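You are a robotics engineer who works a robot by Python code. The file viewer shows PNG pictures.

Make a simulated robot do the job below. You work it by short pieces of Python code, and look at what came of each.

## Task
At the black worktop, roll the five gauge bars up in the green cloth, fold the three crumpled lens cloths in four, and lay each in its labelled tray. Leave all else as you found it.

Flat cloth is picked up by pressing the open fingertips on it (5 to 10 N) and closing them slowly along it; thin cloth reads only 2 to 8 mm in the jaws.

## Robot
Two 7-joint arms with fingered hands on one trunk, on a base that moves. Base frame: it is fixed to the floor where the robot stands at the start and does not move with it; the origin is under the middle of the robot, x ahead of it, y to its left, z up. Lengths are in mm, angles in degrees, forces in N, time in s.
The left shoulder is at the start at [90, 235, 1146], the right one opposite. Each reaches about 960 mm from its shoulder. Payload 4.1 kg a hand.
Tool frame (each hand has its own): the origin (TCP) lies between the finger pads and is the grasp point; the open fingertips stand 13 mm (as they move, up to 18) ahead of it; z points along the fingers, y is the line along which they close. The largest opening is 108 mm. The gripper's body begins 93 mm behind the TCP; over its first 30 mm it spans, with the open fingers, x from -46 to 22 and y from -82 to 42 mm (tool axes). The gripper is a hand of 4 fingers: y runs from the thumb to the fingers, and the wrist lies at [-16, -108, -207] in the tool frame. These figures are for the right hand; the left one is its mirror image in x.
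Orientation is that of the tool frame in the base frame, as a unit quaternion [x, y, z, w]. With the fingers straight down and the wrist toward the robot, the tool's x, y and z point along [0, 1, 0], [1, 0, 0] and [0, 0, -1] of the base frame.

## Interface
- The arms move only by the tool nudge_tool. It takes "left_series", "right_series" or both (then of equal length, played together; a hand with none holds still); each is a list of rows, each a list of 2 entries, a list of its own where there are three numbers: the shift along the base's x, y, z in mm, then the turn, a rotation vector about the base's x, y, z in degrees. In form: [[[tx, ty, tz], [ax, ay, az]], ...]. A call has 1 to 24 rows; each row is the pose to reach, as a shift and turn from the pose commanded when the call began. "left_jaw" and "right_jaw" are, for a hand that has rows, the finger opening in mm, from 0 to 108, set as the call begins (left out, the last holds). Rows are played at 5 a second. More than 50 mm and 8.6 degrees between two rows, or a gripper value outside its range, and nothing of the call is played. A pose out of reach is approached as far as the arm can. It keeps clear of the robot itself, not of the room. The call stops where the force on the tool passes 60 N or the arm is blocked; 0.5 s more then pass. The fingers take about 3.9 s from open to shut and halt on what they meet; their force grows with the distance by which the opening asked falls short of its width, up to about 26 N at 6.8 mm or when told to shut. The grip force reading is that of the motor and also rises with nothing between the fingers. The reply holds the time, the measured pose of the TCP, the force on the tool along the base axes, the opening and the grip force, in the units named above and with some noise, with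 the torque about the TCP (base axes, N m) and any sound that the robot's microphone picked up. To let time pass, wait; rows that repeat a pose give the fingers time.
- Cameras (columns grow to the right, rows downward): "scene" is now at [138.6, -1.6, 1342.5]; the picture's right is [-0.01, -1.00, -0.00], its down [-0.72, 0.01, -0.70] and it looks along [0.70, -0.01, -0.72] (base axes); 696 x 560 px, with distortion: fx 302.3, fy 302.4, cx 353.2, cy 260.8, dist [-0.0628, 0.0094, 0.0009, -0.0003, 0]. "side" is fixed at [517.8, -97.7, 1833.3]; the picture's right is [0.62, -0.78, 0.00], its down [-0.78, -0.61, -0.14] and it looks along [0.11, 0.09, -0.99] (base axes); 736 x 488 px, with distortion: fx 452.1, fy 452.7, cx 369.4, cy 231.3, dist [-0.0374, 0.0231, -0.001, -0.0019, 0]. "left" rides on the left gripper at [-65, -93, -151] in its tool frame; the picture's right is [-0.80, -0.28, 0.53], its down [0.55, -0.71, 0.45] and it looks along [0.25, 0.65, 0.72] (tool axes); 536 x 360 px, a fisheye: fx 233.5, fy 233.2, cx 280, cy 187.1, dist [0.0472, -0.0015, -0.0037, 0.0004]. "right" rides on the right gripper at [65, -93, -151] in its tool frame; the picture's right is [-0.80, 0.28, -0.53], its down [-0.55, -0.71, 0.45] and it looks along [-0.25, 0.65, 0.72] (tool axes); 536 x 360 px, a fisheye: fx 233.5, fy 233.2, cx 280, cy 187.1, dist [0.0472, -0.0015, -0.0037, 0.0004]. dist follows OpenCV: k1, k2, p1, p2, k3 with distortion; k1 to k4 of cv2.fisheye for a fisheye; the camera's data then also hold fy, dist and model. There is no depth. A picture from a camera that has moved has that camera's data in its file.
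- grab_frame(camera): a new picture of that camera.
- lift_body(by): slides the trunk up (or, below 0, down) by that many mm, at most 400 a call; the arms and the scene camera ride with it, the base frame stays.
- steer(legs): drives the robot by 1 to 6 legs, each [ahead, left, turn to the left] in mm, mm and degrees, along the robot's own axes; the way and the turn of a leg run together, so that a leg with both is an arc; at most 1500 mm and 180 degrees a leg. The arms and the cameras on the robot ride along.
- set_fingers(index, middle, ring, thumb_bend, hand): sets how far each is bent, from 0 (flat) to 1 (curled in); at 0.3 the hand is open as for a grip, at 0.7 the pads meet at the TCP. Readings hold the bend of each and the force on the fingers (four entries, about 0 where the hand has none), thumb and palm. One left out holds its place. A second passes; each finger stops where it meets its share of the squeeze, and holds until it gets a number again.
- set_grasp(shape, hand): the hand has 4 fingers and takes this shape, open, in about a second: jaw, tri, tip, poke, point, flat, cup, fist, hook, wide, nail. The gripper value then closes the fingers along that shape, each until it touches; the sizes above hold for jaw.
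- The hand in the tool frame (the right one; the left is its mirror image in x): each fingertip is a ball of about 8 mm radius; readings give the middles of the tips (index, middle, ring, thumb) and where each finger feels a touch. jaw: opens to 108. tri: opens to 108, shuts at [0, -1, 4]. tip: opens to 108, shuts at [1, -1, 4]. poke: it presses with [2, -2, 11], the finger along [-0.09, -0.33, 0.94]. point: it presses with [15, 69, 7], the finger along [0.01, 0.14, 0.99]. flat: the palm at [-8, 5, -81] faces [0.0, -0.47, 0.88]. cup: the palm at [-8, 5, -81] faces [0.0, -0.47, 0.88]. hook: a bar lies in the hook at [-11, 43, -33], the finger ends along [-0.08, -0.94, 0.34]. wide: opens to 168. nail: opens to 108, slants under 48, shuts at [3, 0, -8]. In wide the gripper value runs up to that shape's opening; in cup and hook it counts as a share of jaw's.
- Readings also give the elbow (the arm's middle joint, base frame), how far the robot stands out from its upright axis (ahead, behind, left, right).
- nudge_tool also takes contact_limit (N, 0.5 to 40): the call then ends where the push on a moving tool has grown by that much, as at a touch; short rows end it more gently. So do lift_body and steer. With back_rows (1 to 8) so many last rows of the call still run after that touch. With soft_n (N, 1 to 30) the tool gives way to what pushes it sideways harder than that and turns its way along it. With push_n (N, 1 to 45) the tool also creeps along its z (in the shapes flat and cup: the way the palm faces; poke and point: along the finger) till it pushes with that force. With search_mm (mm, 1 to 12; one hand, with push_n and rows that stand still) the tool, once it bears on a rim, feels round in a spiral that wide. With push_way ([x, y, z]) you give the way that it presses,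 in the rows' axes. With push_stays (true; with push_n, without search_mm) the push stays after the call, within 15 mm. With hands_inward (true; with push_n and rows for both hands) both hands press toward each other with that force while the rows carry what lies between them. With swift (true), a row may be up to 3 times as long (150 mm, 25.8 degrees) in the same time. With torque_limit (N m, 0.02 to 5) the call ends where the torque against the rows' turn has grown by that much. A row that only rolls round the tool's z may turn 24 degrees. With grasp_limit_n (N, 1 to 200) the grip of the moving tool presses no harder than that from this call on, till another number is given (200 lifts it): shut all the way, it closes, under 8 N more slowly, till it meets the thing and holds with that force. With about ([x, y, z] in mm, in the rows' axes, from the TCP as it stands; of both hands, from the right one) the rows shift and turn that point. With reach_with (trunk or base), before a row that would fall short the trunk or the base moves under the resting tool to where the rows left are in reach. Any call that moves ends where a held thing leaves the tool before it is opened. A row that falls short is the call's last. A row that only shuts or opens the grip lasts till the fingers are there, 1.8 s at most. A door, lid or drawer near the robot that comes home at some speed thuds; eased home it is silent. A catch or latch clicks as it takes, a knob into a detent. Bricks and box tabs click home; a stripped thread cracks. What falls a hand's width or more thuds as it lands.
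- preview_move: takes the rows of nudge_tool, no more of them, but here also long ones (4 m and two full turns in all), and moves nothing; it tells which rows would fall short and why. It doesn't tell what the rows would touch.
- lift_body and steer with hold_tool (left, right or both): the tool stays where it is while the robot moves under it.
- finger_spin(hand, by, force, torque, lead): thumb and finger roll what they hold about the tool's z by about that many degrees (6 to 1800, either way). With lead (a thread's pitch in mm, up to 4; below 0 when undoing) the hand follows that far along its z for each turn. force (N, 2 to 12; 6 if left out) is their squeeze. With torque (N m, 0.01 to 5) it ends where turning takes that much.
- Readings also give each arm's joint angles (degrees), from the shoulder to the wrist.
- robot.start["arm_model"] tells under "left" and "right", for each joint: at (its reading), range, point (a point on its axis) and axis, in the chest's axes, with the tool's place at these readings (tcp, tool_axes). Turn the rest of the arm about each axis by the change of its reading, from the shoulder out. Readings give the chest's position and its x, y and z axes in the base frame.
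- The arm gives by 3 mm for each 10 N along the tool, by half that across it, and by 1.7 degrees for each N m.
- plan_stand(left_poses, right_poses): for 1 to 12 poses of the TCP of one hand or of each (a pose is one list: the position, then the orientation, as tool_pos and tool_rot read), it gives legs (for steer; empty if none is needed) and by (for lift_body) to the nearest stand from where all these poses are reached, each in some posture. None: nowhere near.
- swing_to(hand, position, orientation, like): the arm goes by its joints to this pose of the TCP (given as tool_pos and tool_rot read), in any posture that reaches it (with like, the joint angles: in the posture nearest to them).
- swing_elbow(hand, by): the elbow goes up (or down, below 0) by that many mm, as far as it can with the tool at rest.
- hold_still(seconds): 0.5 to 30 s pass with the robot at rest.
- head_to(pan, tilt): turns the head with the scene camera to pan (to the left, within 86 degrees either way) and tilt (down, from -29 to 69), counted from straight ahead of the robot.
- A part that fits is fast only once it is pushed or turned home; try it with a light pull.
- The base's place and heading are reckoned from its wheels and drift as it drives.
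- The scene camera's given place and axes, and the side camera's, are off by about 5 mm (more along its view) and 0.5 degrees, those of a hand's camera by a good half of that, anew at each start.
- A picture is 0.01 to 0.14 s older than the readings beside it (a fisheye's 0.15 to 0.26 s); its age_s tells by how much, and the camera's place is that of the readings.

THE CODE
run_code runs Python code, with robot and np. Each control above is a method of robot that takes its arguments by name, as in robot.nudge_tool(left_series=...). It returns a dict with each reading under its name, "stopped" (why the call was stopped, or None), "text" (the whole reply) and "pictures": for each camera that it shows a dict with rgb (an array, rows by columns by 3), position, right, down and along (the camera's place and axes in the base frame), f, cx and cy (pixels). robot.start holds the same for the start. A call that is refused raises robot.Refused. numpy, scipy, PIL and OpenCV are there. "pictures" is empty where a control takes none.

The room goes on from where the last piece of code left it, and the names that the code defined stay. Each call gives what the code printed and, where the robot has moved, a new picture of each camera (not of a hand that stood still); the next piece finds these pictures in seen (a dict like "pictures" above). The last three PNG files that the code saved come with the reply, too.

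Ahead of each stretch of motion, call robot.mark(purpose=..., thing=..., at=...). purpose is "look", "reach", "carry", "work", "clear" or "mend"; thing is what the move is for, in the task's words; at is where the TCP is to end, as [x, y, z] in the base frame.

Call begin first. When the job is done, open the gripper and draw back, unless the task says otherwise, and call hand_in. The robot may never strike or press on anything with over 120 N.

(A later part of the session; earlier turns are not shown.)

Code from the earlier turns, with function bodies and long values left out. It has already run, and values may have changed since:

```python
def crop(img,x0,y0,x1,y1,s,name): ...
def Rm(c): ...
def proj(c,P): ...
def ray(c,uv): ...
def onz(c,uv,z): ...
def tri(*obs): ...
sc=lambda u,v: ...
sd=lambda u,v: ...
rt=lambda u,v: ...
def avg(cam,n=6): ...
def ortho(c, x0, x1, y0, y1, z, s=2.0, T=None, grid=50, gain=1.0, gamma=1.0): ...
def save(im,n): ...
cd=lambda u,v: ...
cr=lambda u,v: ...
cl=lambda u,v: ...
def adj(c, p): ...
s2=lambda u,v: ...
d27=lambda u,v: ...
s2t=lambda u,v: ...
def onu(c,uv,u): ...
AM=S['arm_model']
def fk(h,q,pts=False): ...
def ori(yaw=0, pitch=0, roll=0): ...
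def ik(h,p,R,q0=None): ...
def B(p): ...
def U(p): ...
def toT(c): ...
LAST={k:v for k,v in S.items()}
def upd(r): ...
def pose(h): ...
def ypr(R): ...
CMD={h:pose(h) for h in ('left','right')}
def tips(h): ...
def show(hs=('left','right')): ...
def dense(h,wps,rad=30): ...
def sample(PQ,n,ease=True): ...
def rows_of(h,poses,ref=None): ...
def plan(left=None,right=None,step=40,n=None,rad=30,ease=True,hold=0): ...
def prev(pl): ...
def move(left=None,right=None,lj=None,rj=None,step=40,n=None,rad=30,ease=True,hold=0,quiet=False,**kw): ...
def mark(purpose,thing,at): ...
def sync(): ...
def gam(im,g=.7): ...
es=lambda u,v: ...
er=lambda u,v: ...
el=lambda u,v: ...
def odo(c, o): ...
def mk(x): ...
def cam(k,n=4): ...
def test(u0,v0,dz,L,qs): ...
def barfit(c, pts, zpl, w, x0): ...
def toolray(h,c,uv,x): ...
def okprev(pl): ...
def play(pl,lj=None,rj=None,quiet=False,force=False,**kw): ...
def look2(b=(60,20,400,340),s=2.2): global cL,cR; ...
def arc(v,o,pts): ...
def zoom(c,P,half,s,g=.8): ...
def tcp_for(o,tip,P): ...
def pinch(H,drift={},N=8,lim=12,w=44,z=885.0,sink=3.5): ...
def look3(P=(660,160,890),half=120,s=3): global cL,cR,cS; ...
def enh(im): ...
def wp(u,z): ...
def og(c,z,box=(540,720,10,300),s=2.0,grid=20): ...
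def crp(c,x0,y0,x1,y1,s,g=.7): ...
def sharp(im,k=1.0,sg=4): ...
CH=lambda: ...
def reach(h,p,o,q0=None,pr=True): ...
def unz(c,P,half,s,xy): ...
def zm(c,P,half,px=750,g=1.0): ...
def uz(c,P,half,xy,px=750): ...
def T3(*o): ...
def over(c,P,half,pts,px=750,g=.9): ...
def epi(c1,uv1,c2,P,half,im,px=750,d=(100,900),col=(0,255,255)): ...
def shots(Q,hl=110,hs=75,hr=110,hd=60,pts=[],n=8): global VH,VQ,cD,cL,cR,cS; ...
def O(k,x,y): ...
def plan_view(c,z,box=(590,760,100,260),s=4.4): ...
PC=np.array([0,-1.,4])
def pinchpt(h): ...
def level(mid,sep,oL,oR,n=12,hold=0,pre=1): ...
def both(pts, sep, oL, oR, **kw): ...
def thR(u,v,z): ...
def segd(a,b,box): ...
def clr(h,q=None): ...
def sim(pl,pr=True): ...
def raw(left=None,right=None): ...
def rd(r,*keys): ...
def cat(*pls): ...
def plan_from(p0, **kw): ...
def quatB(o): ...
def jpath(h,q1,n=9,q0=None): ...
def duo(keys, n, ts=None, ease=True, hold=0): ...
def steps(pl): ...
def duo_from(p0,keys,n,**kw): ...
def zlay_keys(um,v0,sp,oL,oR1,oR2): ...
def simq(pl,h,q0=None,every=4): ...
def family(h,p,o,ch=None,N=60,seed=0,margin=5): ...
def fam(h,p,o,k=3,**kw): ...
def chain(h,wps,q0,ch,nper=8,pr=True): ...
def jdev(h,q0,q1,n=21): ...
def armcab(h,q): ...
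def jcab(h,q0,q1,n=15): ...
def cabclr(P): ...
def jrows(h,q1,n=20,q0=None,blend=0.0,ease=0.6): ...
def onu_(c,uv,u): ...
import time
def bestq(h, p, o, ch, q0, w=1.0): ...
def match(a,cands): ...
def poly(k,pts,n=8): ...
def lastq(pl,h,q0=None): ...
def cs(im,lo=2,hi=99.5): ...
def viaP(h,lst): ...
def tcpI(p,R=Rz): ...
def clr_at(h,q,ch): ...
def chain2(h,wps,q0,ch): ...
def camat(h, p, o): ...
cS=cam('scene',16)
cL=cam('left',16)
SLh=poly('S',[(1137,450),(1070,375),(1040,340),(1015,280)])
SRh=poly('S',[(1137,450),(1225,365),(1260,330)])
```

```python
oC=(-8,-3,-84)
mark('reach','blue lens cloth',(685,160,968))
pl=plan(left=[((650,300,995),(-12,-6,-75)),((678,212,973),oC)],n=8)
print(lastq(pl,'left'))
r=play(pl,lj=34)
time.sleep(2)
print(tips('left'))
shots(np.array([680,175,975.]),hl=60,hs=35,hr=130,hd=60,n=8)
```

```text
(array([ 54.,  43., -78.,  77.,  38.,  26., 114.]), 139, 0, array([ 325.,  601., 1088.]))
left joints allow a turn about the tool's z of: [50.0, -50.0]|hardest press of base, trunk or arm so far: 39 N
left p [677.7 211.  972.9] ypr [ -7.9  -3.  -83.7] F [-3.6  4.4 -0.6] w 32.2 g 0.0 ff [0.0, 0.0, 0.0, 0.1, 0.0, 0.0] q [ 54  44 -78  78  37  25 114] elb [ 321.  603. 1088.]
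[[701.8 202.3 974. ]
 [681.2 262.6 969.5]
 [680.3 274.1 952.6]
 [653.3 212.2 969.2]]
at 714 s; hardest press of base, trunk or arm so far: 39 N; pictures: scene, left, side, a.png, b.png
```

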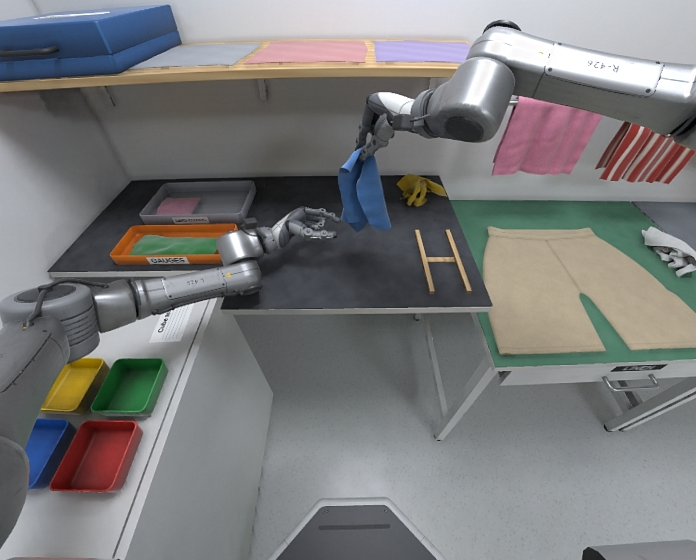

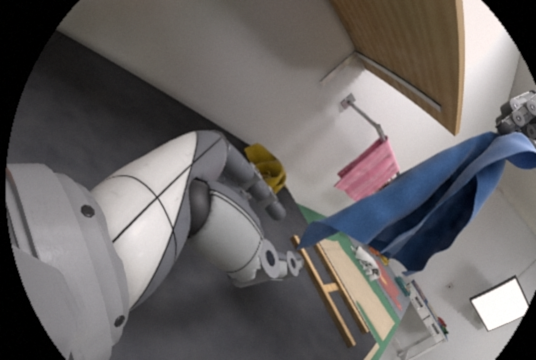

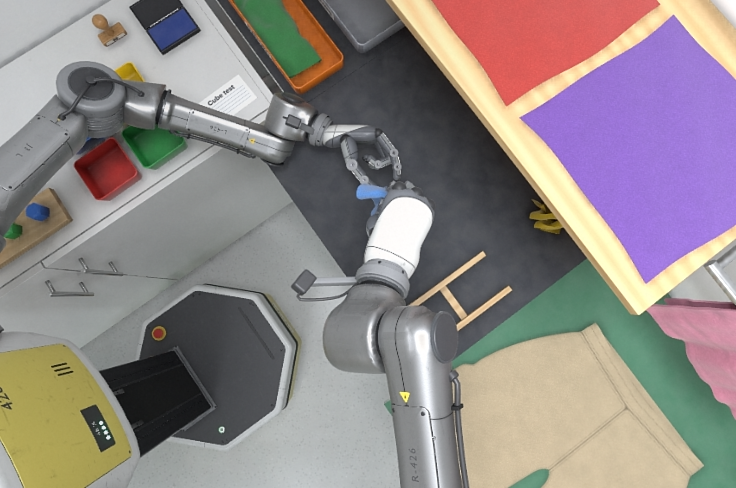

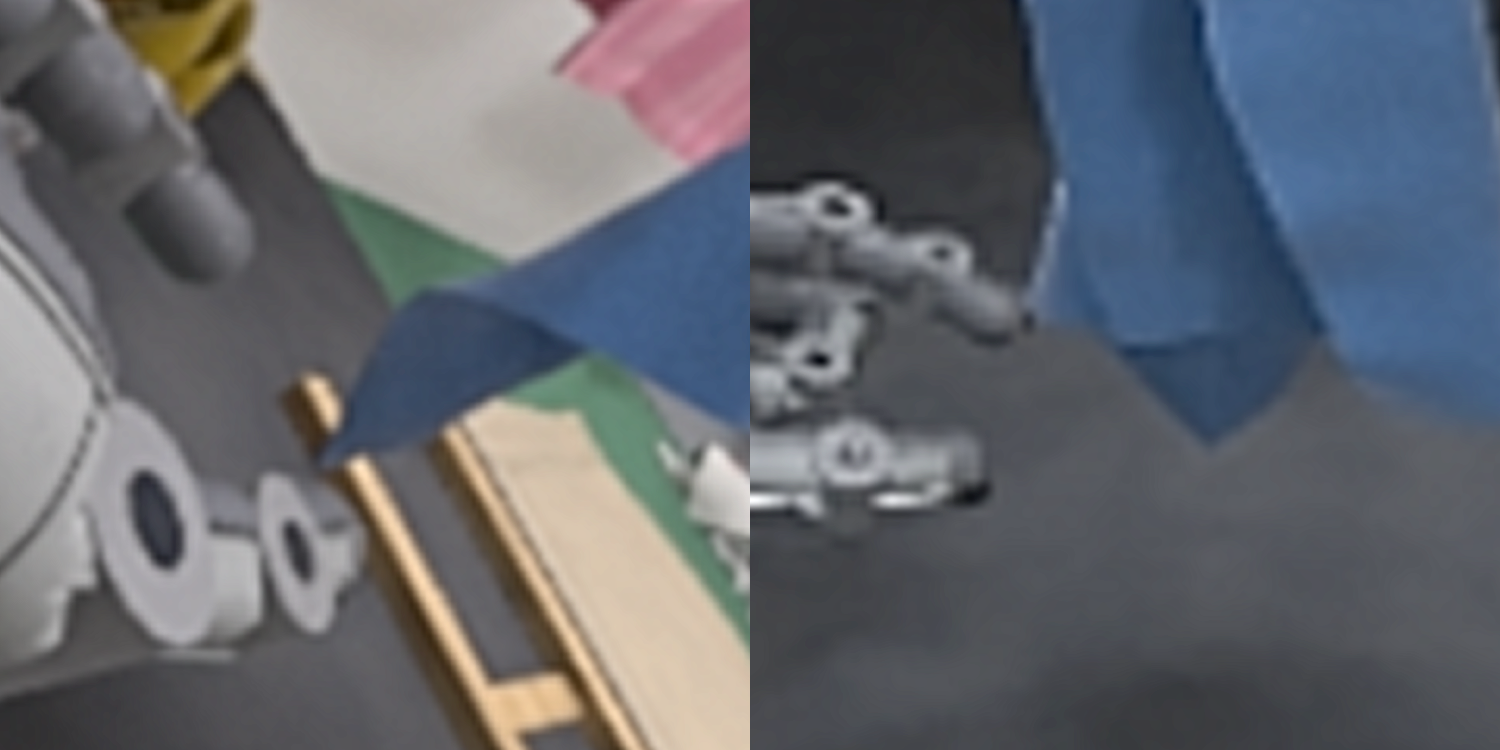

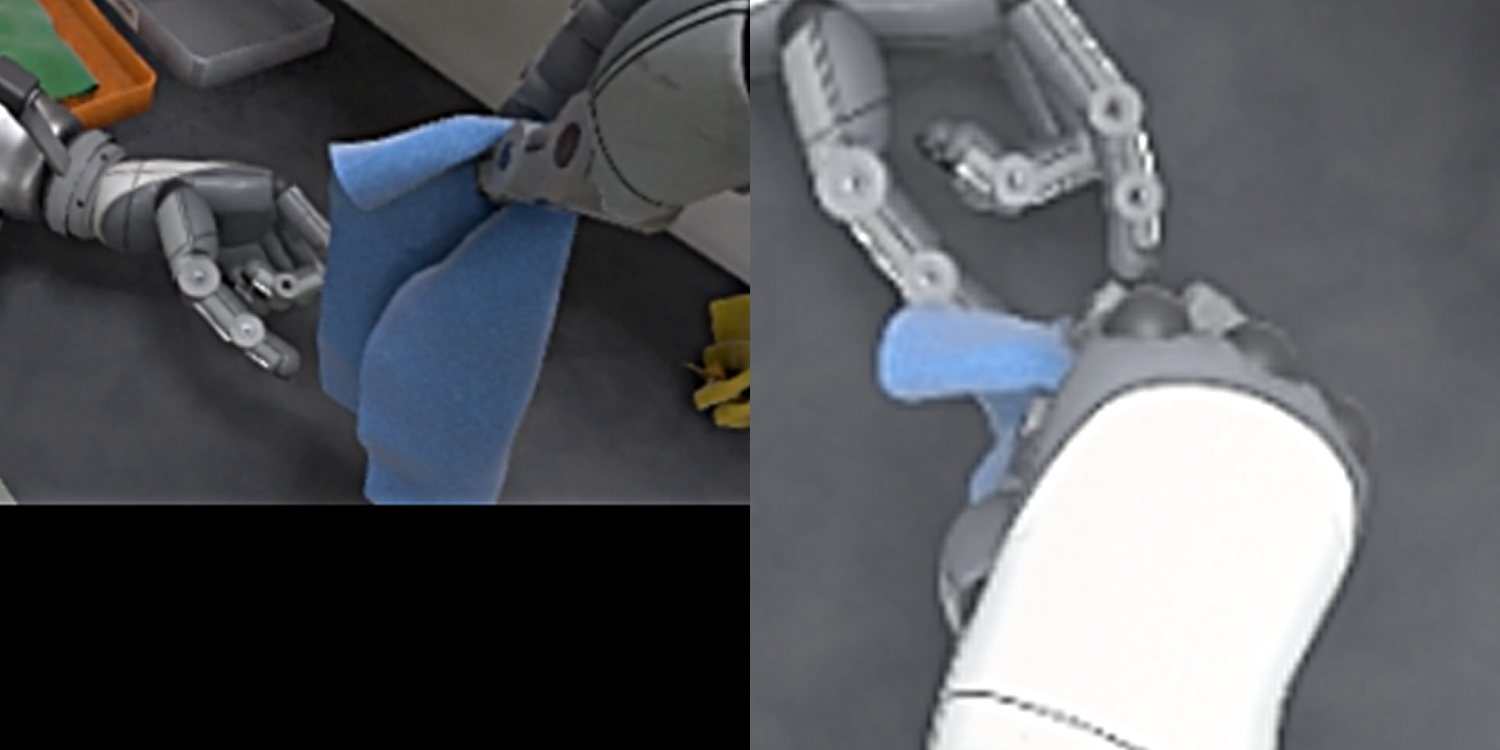

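```python
Ct=T3(O('L',320,466),O('S',1210,447))
T3(O('L',208,237),O('S',995,315))
T3(O('L',325,520),O('S',960,460))
SLh=poly('S',[(1210,447),(1120,355),(1085,310)]); SRh=poly('S',[(1210,447),(1320,338)])
for p in [(350,405),(400,315)]: print(p,match(O('L',*p),SLh))
for p in [(450,415),(575,352)]: print(p,match(O('L',*p),SRh))
```

```text
[681.3 155.4 951.3] [0.7 0.7]
[700.3 205.3 975.6] [1.1 1.1]
[652.6 212.  973.8] [0.4 0.4]
(350, 405) (array([682.3, 165.8, 965.3]), np.float64(0.0), 4)
(400, 315) (array([683.1, 180. , 985. ]), np.float64(0.1), 12)
(450, 415) (array([678.8, 142.8, 970.8]), np.float64(0.3), 4)
(575, 352) (array([675.1, 134.1, 990.2]), np.float64(4.1), 7)
at 714 s; hardest press of base, trunk or arm so far: 39 N; pictures: none, as the robot has not moved
```

```python
pl=plan(left=viaP('left',[((683,155.5,965),oC)]),n=4)
r=play(pl,quiet=True)
mark('work','blue lens cloth',(683,159,965))
r=play(raw(left=[CMD['left']]*7),lj=0,grasp_limit_n=12)
print(tips('left'))
shots(np.array([680,165,970.]),hl=50,hs=28,hr=130,hd=60,n=8)
```

```text
left joints allow a turn about the tool's z of: [50.0, -50.0]|hardest press of base, trunk or arm so far: 39 N
left p [684.2 158.8 965.3] ypr [ -7.9  -3.  -83.7] F [-2.9  5.8 -0.6] w 0.0 g 11.9 ff [0.1, 0.1, 0.1, 0.0, 0.1, 0.0] q [ 54  37 -76  75  38  21 112] elb [ 333.  566. 1070.]
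[[688.8 152.4 965.6]
 [690.  221.2 963.2]
 [689.4 231.4 945.9]
 [675.3 156.5 965.8]]
at 719 s; hardest press of base, trunk or arm so far: 39 N; pictures: scene, left, side, a.png, b.png
```

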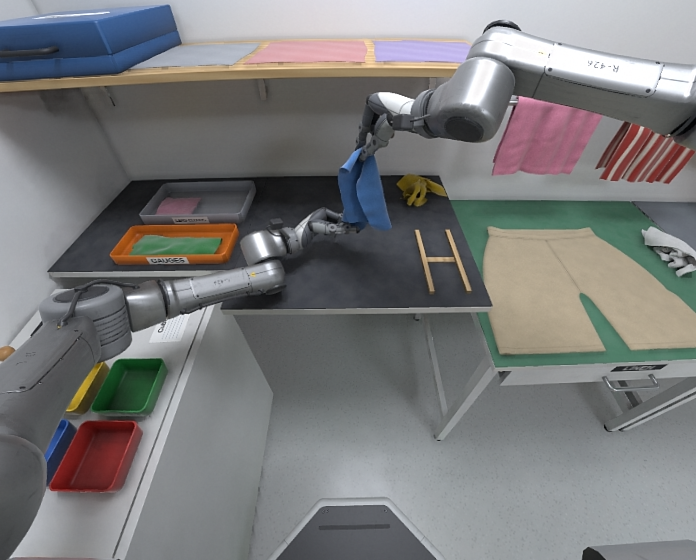

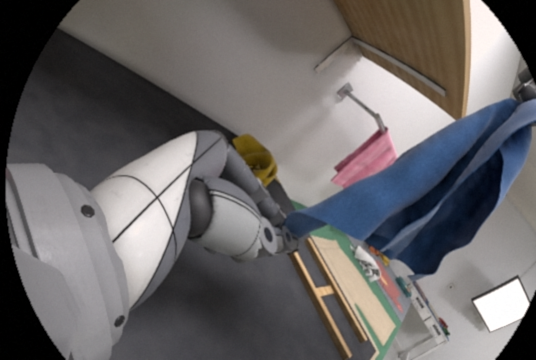

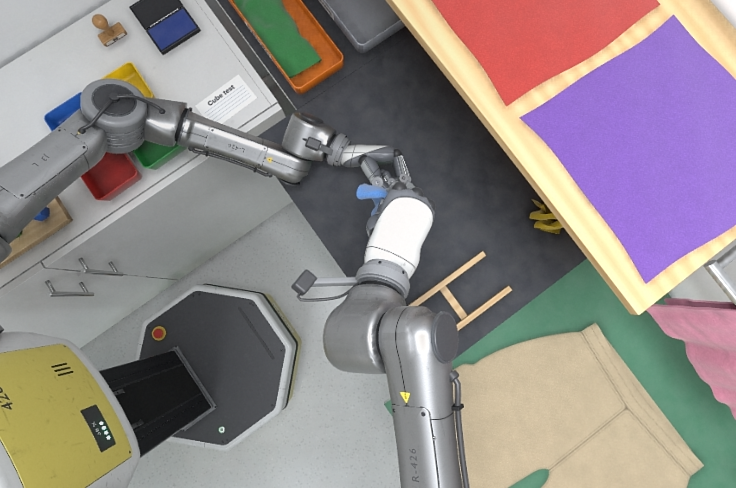

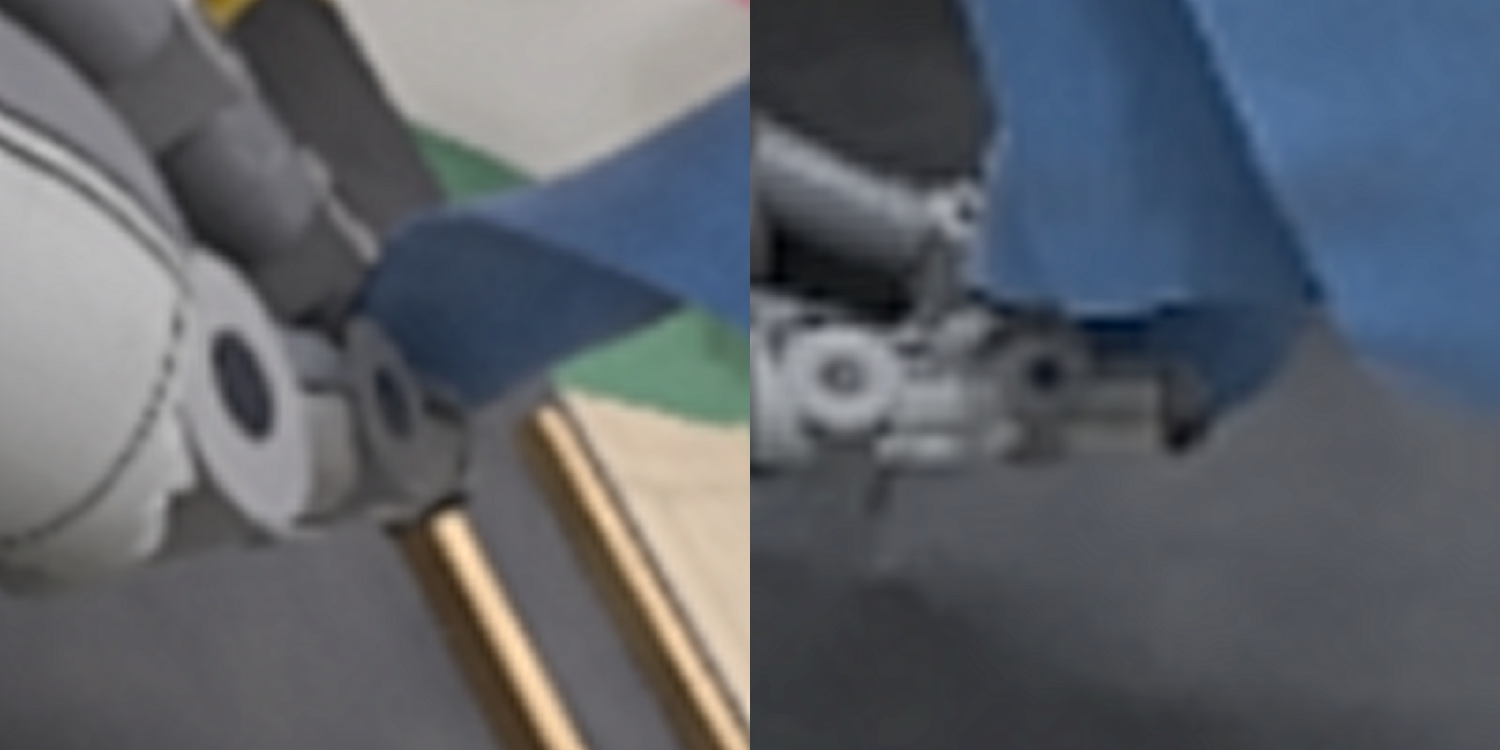

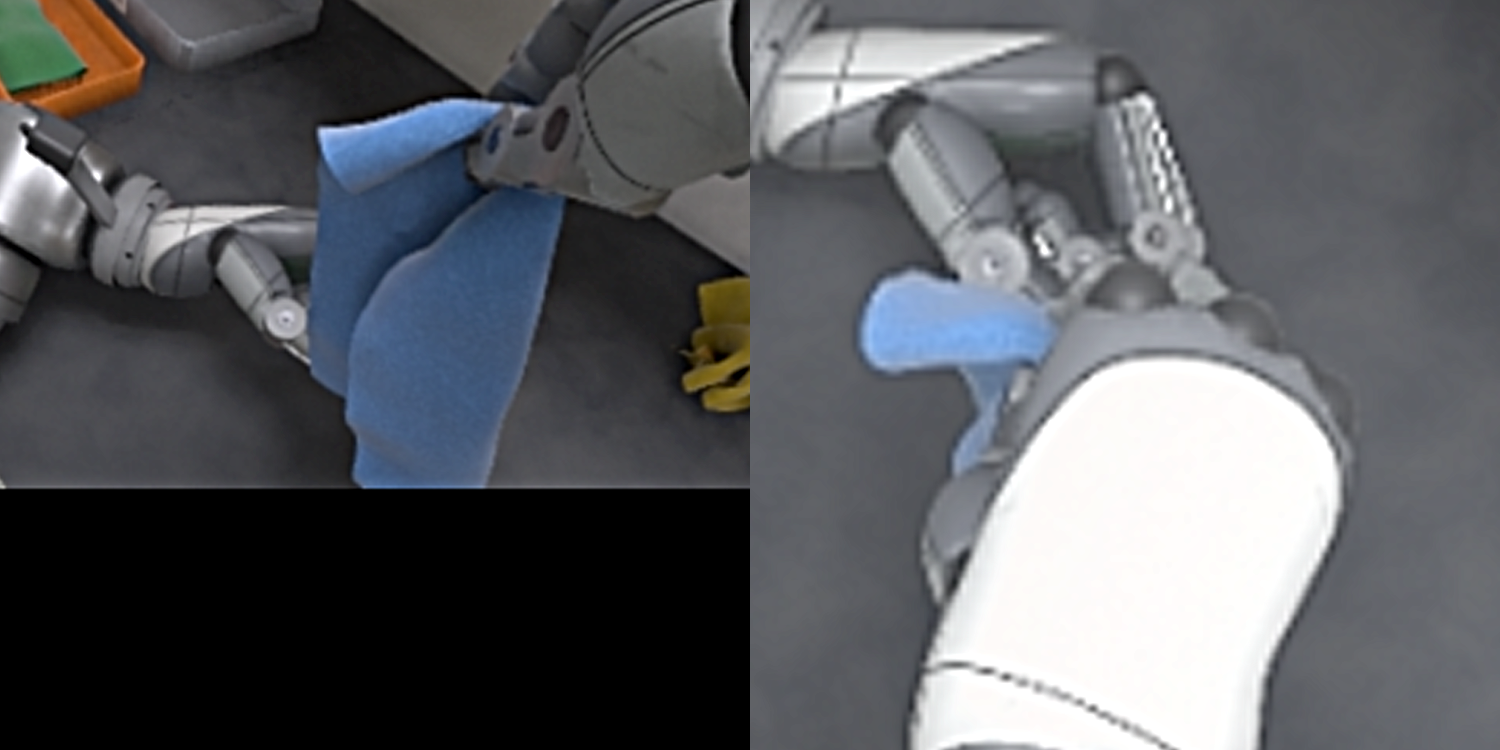

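```python
mark('work','blue lens cloth',(630,270,1150))
pl=plan(left=[((672,225,1030),(-8,-10,-70)),((630,270,1150),(-8,-22,-45))],right=[((630,120,1150),(22,-20,28)),((625,100,1115),(20,-15,40))],n=10)
print([int(np.linalg.norm(a[0]-b[0])) for a,b in zip(pl['left'],pl['right'])]); sim(pl); print(lastq(pl,'left'))
r=play(pl)
shots(np.array([630,190,1080.]),hl=130,hs=85,hr=130,hd=90,n=4)
```

```text
[222, 202, 180, 164, 151, 144, 146, 156, 168, 173]
left min shelf clearance of arm axis 193 ik err 0 end q [ 66  69 -72 115  24 -16 108] elbow [ 277.  702. 1238.] lowest elbow 1075
right min shelf clearance of arm axis 166 ik err 0 end q [  65   60  -62   90  -71   27 -164] elbow [ 316. -330. 1213.] lowest elbow 1213
(array([ 66.,  69., -72., 115.,  24., -16., 108.]), 159, 0, array([ 277.,  702., 1238.]))
left joints allow a turn about the tool's z of: [350.0, -170.0]|right joints allow a turn about the tool's z of: [360.0, 0.0]|hardest press of base, trunk or arm so far: 39 N
left p [ 629.4  270.4 1150.8] ypr [ -8.  -21.7 -45.2] F [-2.   2.7 -1.7] w 0.0 g 11.9 ff [0.0, 0.0, 0.0, 0.0, 0.0, 0.1] q [ 66  69 -71 115  25 -17 107] elb [ 272.  704. 1238.]
right p [ 624.7  100.1 1115.2] ypr [ 20.  -15.3  40.1] F [ 0.9  1.5 -0.8] w 0.0 g 12.0 ff [0.1, 0.0, 0.1, 0.1, 0.1, 0.1] q [  67   62  -65   92  -68   25 -164] elb [ 313. -334. 1225.]
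at 723 s; hardest press of base, trunk or arm so far: 39 N; pictures: scene, right, left, side, a.png, b.png
```

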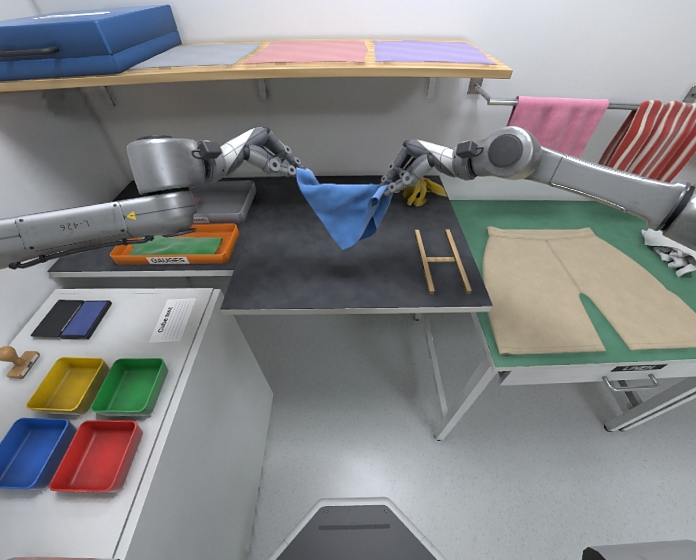

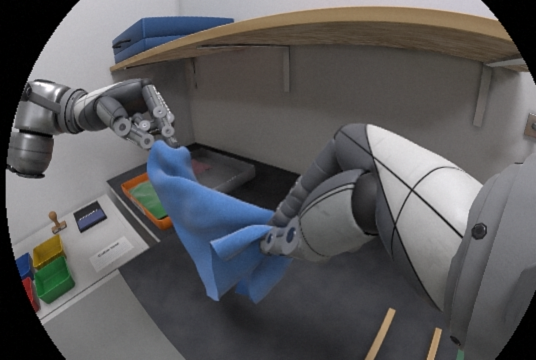

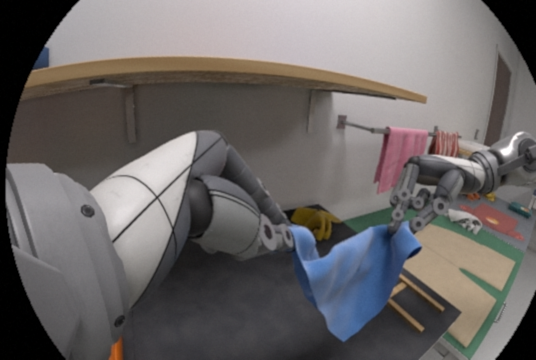

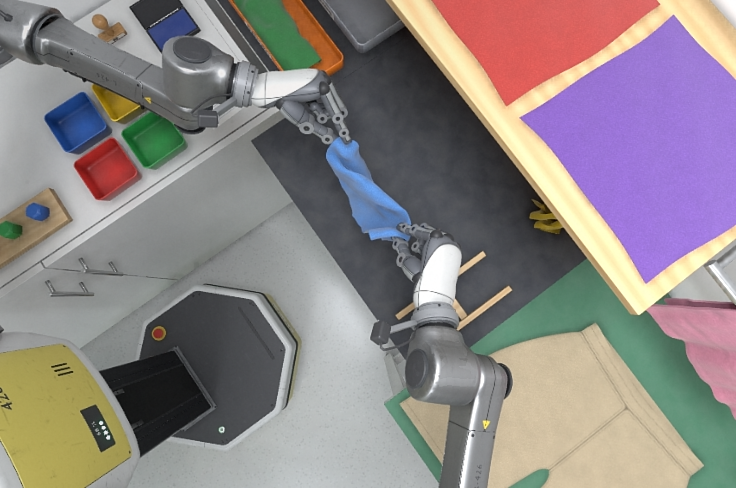

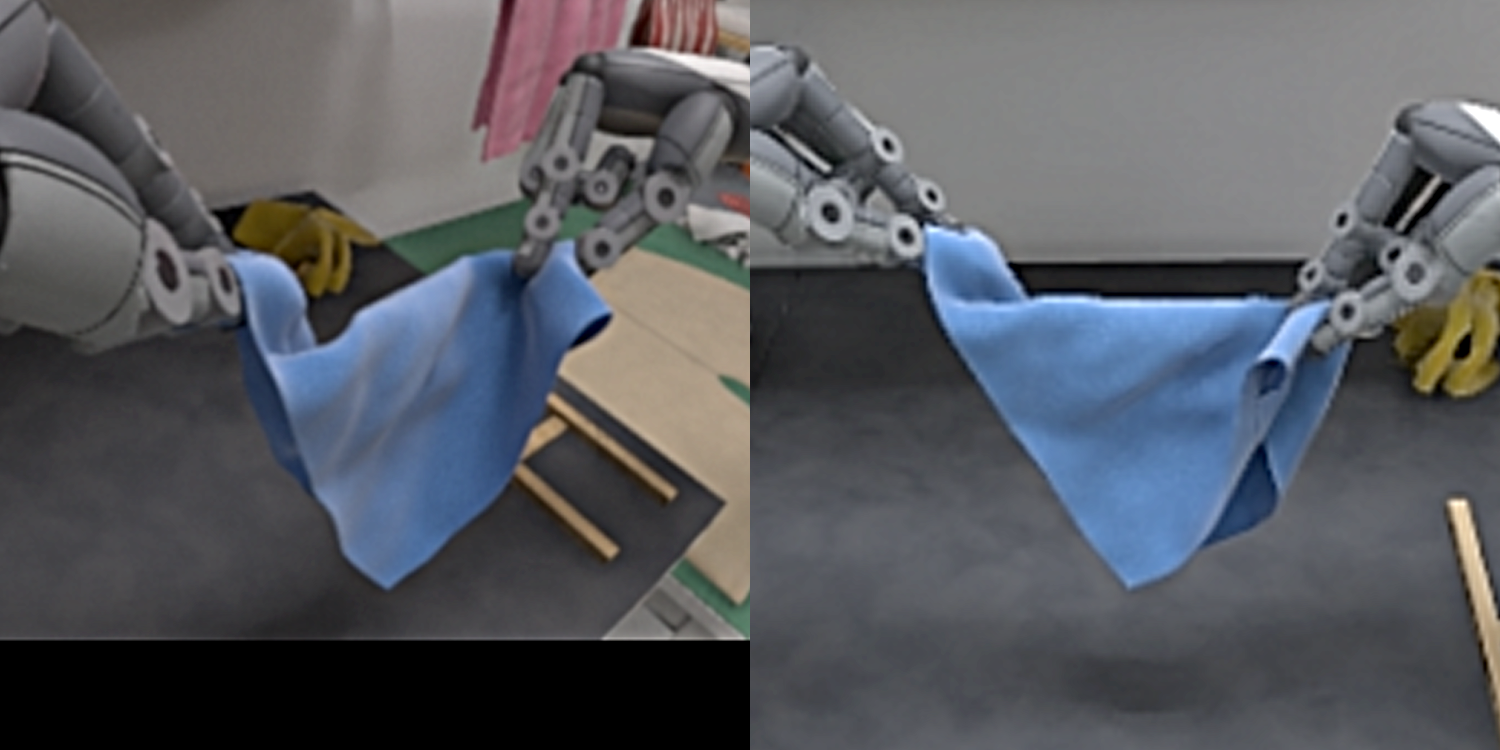

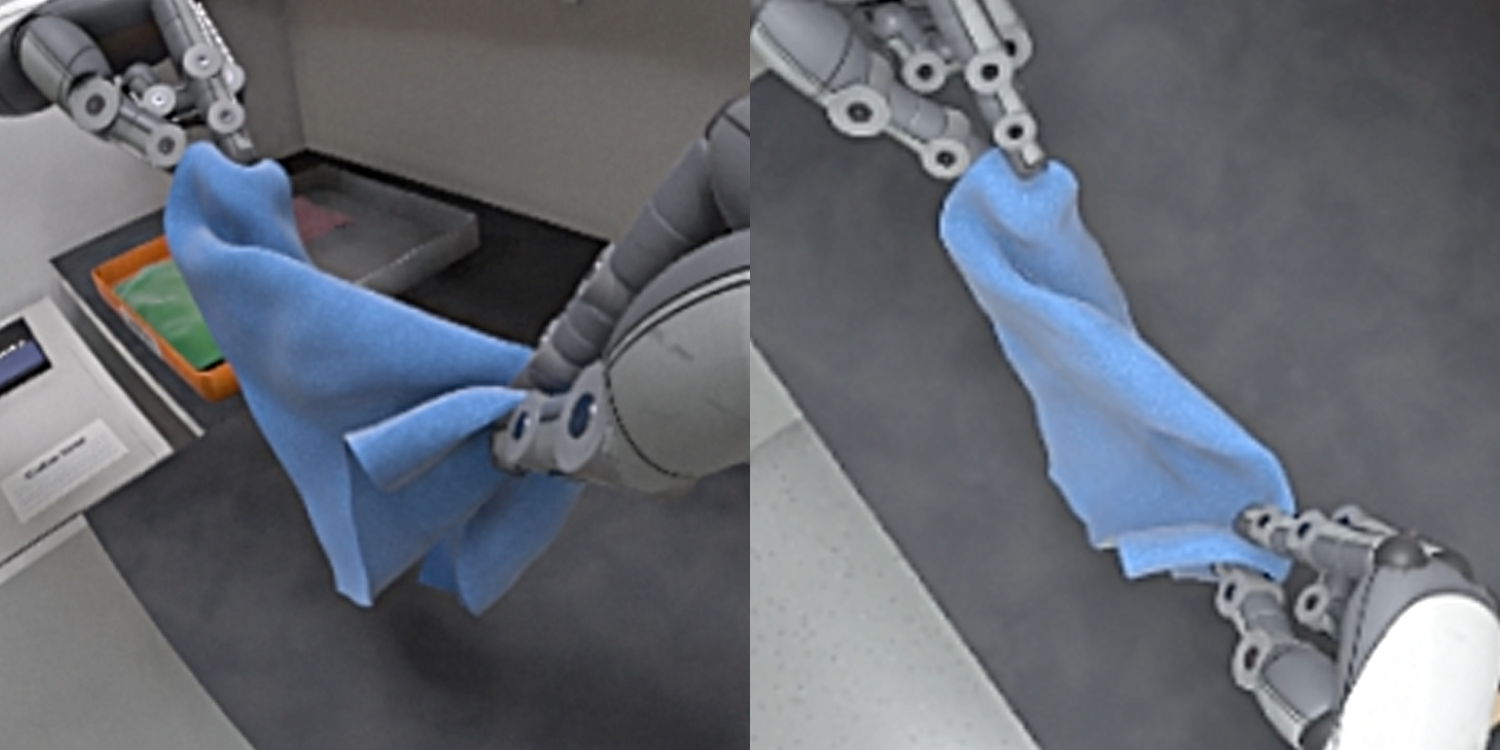

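```python
mark('work','blue lens cloth',(602,240,1216))
p1=plan(left=[((626,262,1175),(-14,-20,-40))],right=[((624,104,1098),(18,-13,48))],n=5)
p2=plan_from(p1,left=[((615,245,1212),(-50,-16,-25)),((602,240,1218),(-94,-17,-10))],right=[((630,70,1060),(14,-8,64)),((650,55,1020),(20,-5,76))],n=14)
pl=cat(p1,p2); sim(pl); print(lastq(pl,'left'),steps(pl))
r=play(pl,rj=36)
time.sleep(3)
shots(np.array([610,225,1060.]),hl=150,hs=100,hr=130,hd=90,n=8)
```

```text
left min shelf clearance of arm axis 123 ik err 0 end q [ 115   47 -133   69   18   72   85] elbow [ 355.  524. 1438.] lowest elbow 1241
right min shelf clearance of arm axis 212 ik err 32 end q [  35   20    3   67  -90   71 -169] elbow [ 276. -179.  965.] lowest elbow 965
left max step 9 deg 6.4
right max step 8 deg 2.7
(array([ 115.,   47., -133.,   69.,   18.,   72.,   85.]), 330, 0, array([ 355.,  524., 1438.])) None
PREVIEW: right hand would fall short: row 14, 15, 16, 17, 18, 19 (row 14: joint 7 at its end (1 is at the shoulder); short by 3.0 mm and 1.0 degrees; another posture of the arm reaches the last pose; with reach_with the robot looks for a place from which the rows are in reach)
left fingertips at the last pose, as now bent (base frame): [[644.0, 60.0, 1216.0], [674.0, 79.0, 1275.0], [693.0, 75.0, 1279.0], [648.0, 72.0, 1212.0]]
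right fingertips at the last pose, as now bent (base frame): [[648.0, -119.0, 1021.0], [645.0, -189.0, 1027.0], [644.0, -201.0, 1010.0], [633.0, -120.0, 1019.0]]
Traceback (most recent call last):
  File "code305", line 6, in <module>
    r=play(pl,rj=36)
  File "code41", line 11, in play
    if not force and not okprev(pl): raise RuntimeError('not in reach; nothing moved')
                                     ^^^^^^^^^^^^^^^^^^^^^^^^^^^^^^^^^^^^^^^^^^^^^^^^^
RuntimeError: not in reach; nothing moved
at 723 s; hardest press of base, trunk or arm so far: 39 N; pictures: scene, side
```

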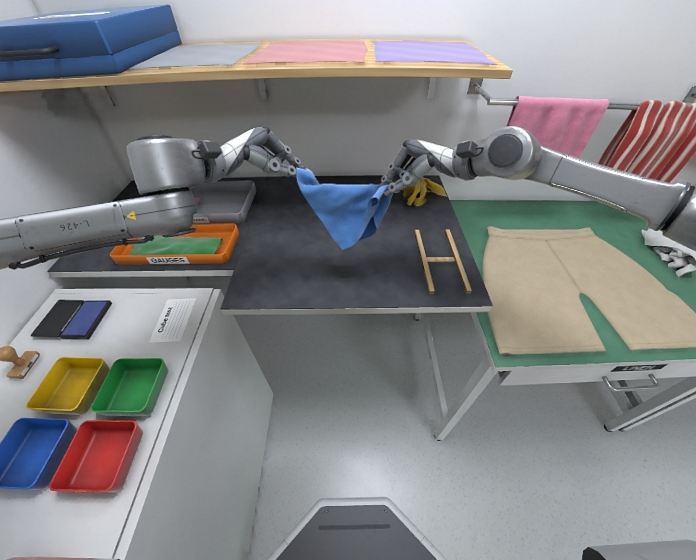

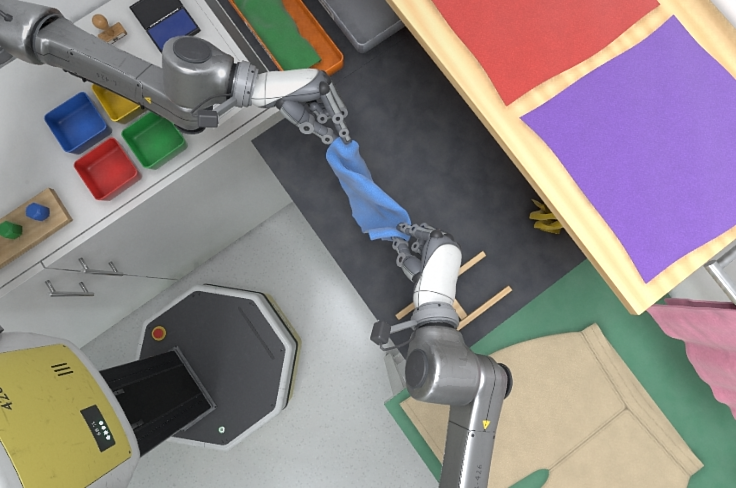

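```python
q0=np.array(LAST['right_joint angles'])
for mid in [((625,70,1070),(5,-25,55)),((625,70,1070),(0,-5,60)),((625,70,1070),(25,-35,50))]:
    pl=plan(right=[mid,((650,55,1020),(20,-5,76)),((658,180,1006),(33,-5,76))],n=24)
    print(mid); sim(pl); print(okprev(pl))
```

```text
((625, 70, 1070), (5, -25, 55))
right min shelf clearance of arm axis 214 ik err 53 end q [  43   14   -8   59  -90   69 -169] elbow [ 317. -124.  988.] lowest elbow 964
PREVIEW: right hand would fall short: row 10, 11, 12, 13, 14, 15, 16, 17, 18, 19, 20, 21, 22, 23, 24 (row 10: joint 7 at its end (1 is at the shoulder); short by 6.0 mm and 4.0 degrees; another posture of the arm reaches the last pose; with reach_with the robot looks for a place from which the rows are in reach)
right fingertips at the last pose, as now bent (base frame): [[689.0, 0.0, 1007.0], [702.0, -69.0, 1013.0], [704.0, -80.0, 996.0], [675.0, -5.0, 1005.0]]
False
((625, 70, 1070), (0, -5, 60))
right min shelf clearance of arm axis 213 ik err 53 end q [  43   14   -8   59  -90   69 -169] elbow [ 317. -124.  988.] lowest elbow 965
PREVIEW: right hand would fall short: row 15, 16, 17, 18, 19, 20, 21, 22, 23, 24 (row 15: joint 7 at its end (1 is at the shoulder); short by 6.0 mm and 3.0 degrees; another posture of the arm reaches the last pose; with reach_with the robot looks for a place from which the rows are in reach)
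right fingertips at the last pose, as now bent (base frame): [[689.0, 0.0, 1007.0], [702.0, -69.0, 1013.0], [704.0, -80.0, 996.0], [675.0, -5.0, 1005.0]]
False
((625, 70, 1070), (25, -35, 50))
right min shelf clearance of arm axis 213 ik err 56 end q [  43   14   -8   59  -90   69 -169] elbow [ 317. -123.  988.] lowest elbow 965
PREVIEW: right hand would fall short: row 3, 4, 5, 6, 7, 8, 9, 10, 11, 12, 13, 14, 15, 16, 17, 18, 19, 20, 21, 22, 23, 24 (row 3: joint 7 at its end (1 is at the shoulder); short by 3.0 mm and 1.0 degrees; another posture of the arm reaches the last pose; with reach_with the robot looks for a place from which the rows are in reach)
right fingertips at the last pose, as now bent (base frame): [[689.0, 0.0, 1007.0], [702.0, -69.0, 1013.0], [704.0, -80.0, 996.0], [675.0, -5.0, 1005.0]]
False
at 723 s; hardest press of base, trunk or arm so far: 39 N; pictures: scene, side
```

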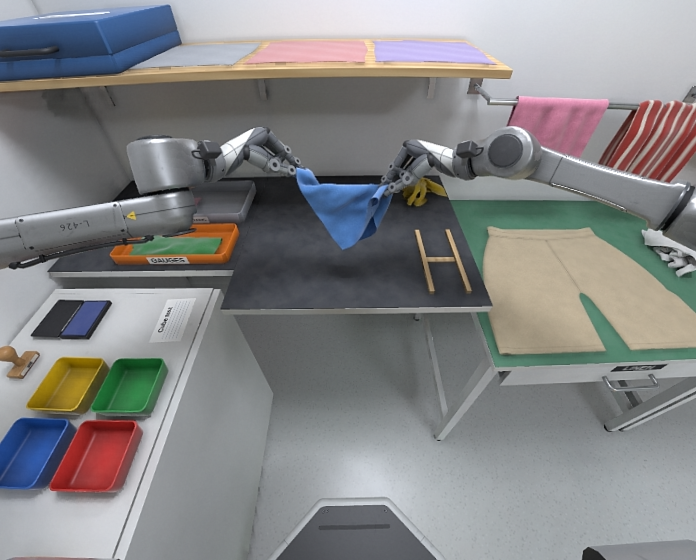

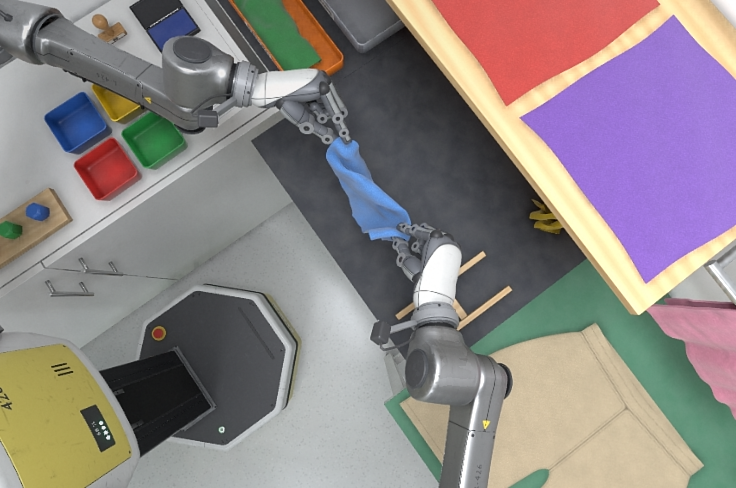

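```python
rng=np.random.default_rng(1); lo,hi=np.array(AM['right']['range']).T
sols=[]
for i in range(60):
    q,e=ik('right',np.array([658,180,1006.])-CH(),ori(33,-5,76),lo+(hi-lo)*rng.random(7))
    if e<1: 
        el=fk('right',q,True)[2][3]+CH(); sols.append((q.round().astype(int),el.round()))
for s in sorted(sols,key=lambda s:s[1][2]): print(*s)
```

```text
[ 48   7   5  64  85 -82  10] [ 334.  -75. 1003.]
[ 48   6   7  64  83 -83  10] [ 334.  -67. 1003.]
[ 48  14  -7  64  97 -74  10] [ 338. -113. 1013.]
[ 52  -5  30  63  63 -96   5] [ 337.   -2. 1016.]
[  58   -7   60   42 -142   99  158] [ 348.    7. 1034.]
[ 51  23 -25  63 115 -63   6] [ 350. -158. 1044.]
[ 53  22 -42  41 -42  64 159] [ 356. -144. 1047.]
[ 53  22 -42  41 -42  64 160] [ 356. -144. 1047.]
[ 55  25 -52  43 -32  61 157] [ 360. -157. 1059.]
[ 56  27 -58  44 -24  59 154] [ 363. -165. 1069.]
[ 55  28 -36  61 127 -58   1] [ 360. -178. 1072.]
[ 59  29 -66  46 -15  57 151] [ 367. -173. 1081.]
[ 65  33 -85  52   7  53 141] [ 379. -187. 1120.]
[ 65  33 -86  52   9  53 140] [ 380. -187. 1123.]
[ 68  34 -94  55  18  52 135] [ 385. -189. 1140.]
[ 69  35 -96  55  20  52 134] [ 387. -188. 1145.]
[ 69  35 -96  55  20  52 134] [ 387. -188. 1145.]
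[ 70  35 -98  56  23  52 133] [ 388. -188. 1150.]
[  73   35 -103   57   30   53  129] [ 393. -186. 1164.]
[  74   35 -107   58   34   53  127] [ 396. -183. 1173.]
[ 88  -8 144  59 142 106 125] [ 392.   65. 1178.]
[ 88  -8 144  59 142 106 125] [ 392.   65. 1178.]
[  87   -8  117   47  -15 -105  -32] [ 396.   55. 1182.]
[  80   33  -96   46 -161  -58  -33] [ 409. -156. 1205.]
[  80   33  -96   46 -161  -58  -33] [ 409. -156. 1205.]
[  80   33  -96   46 -161  -58  -33] [ 409. -156. 1205.]
[  80   33  -96   46 -161  -58  -33] [ 409. -156. 1205.]
[  82   32 -103   44 -154  -59  -36] [ 412. -147. 1214.]
[ 92   0 144  41 -41 -98 -40] [ 410.   23. 1218.]
[  86   28 -119   41 -137  -64  -41] [ 417. -123. 1229.]
[  88   26 -129   40 -127  -68  -43] [ 420. -107. 1236.]
[  88   30 -136   63   66   64  113] [ 416. -135. 1238.]
[  90   24 -136   39 -119  -70  -44] [ 421.  -95. 1239.]
[  91   22 -144   38 -111  -73  -45] [ 422.  -84. 1242.]
at 723 s; hardest press of base, trunk or arm so far: 39 N; pictures: none, as the robot has not moved
```

```python
mark('work','blue lens cloth',(602,240,1218))
p1=plan(left=[((626,262,1175),(-14,-20,-40))],right=[((624,100,1105),(17,-14,40))],n=5)
p2=plan_from(p1,left=[((615,245,1212),(-50,-16,-25)),((602,240,1218),(-94,-17,-10))],right=[((630,30,1080),(14,-12,40))],n=14)
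pl=cat(p1,p2); sim(pl); print(lastq(pl,'left'))
r=play(pl,rj=36)
time.sleep(3)
shots(np.array([610,225,1060.]),hl=150,hs=100,hr=130,hd=90,n=8)
```

```text
left min shelf clearance of arm axis 123 ik err 0 end q [ 115   47 -133   69   18   72   85] elbow [ 355.  524. 1438.] lowest elbow 1241
right min shelf clearance of arm axis 212 ik err 0 end q [  61   66  -64   91  -66   25 -167] elbow [ 281. -362. 1213.] lowest elbow 1213
(array([ 115.,   47., -133.,   69.,   18.,   72.,   85.]), 330, 0, array([ 355.,  524., 1438.]))
left joints allow a turn about the tool's z of: [40.0, -70.0]|right joints allow a turn about the tool's z of: [360.0, 0.0]|hardest press of base, trunk or arm so far: 39 N
left p [ 601.4  239.1 1218.7] ypr [-93.9 -16.9  -9.9] F [-2.   3.6  1.2] w 0.0 g 12.5 ff [0.0, 0.1, 0.0, 0.0, 0.1, 0.1] q [ 112   50 -123   69    9   71   91] elb [ 353.  542. 1421.]
right p [ 629.5   29.6 1080.6] ypr [ 14.3 -12.2  39.8] F [ 0.5  1.4 -1.2] w 35.0 g 0.1 ff [0.0, 0.0, 0.0, 0.0, 0.0, 0.0] q [  62   68  -65   92  -66   24 -166] elb [ 279. -365. 1219.]
at 732 s; hardest press of base, trunk or arm so far: 39 N; pictures: scene, right, left, side, a.png, b.png
```

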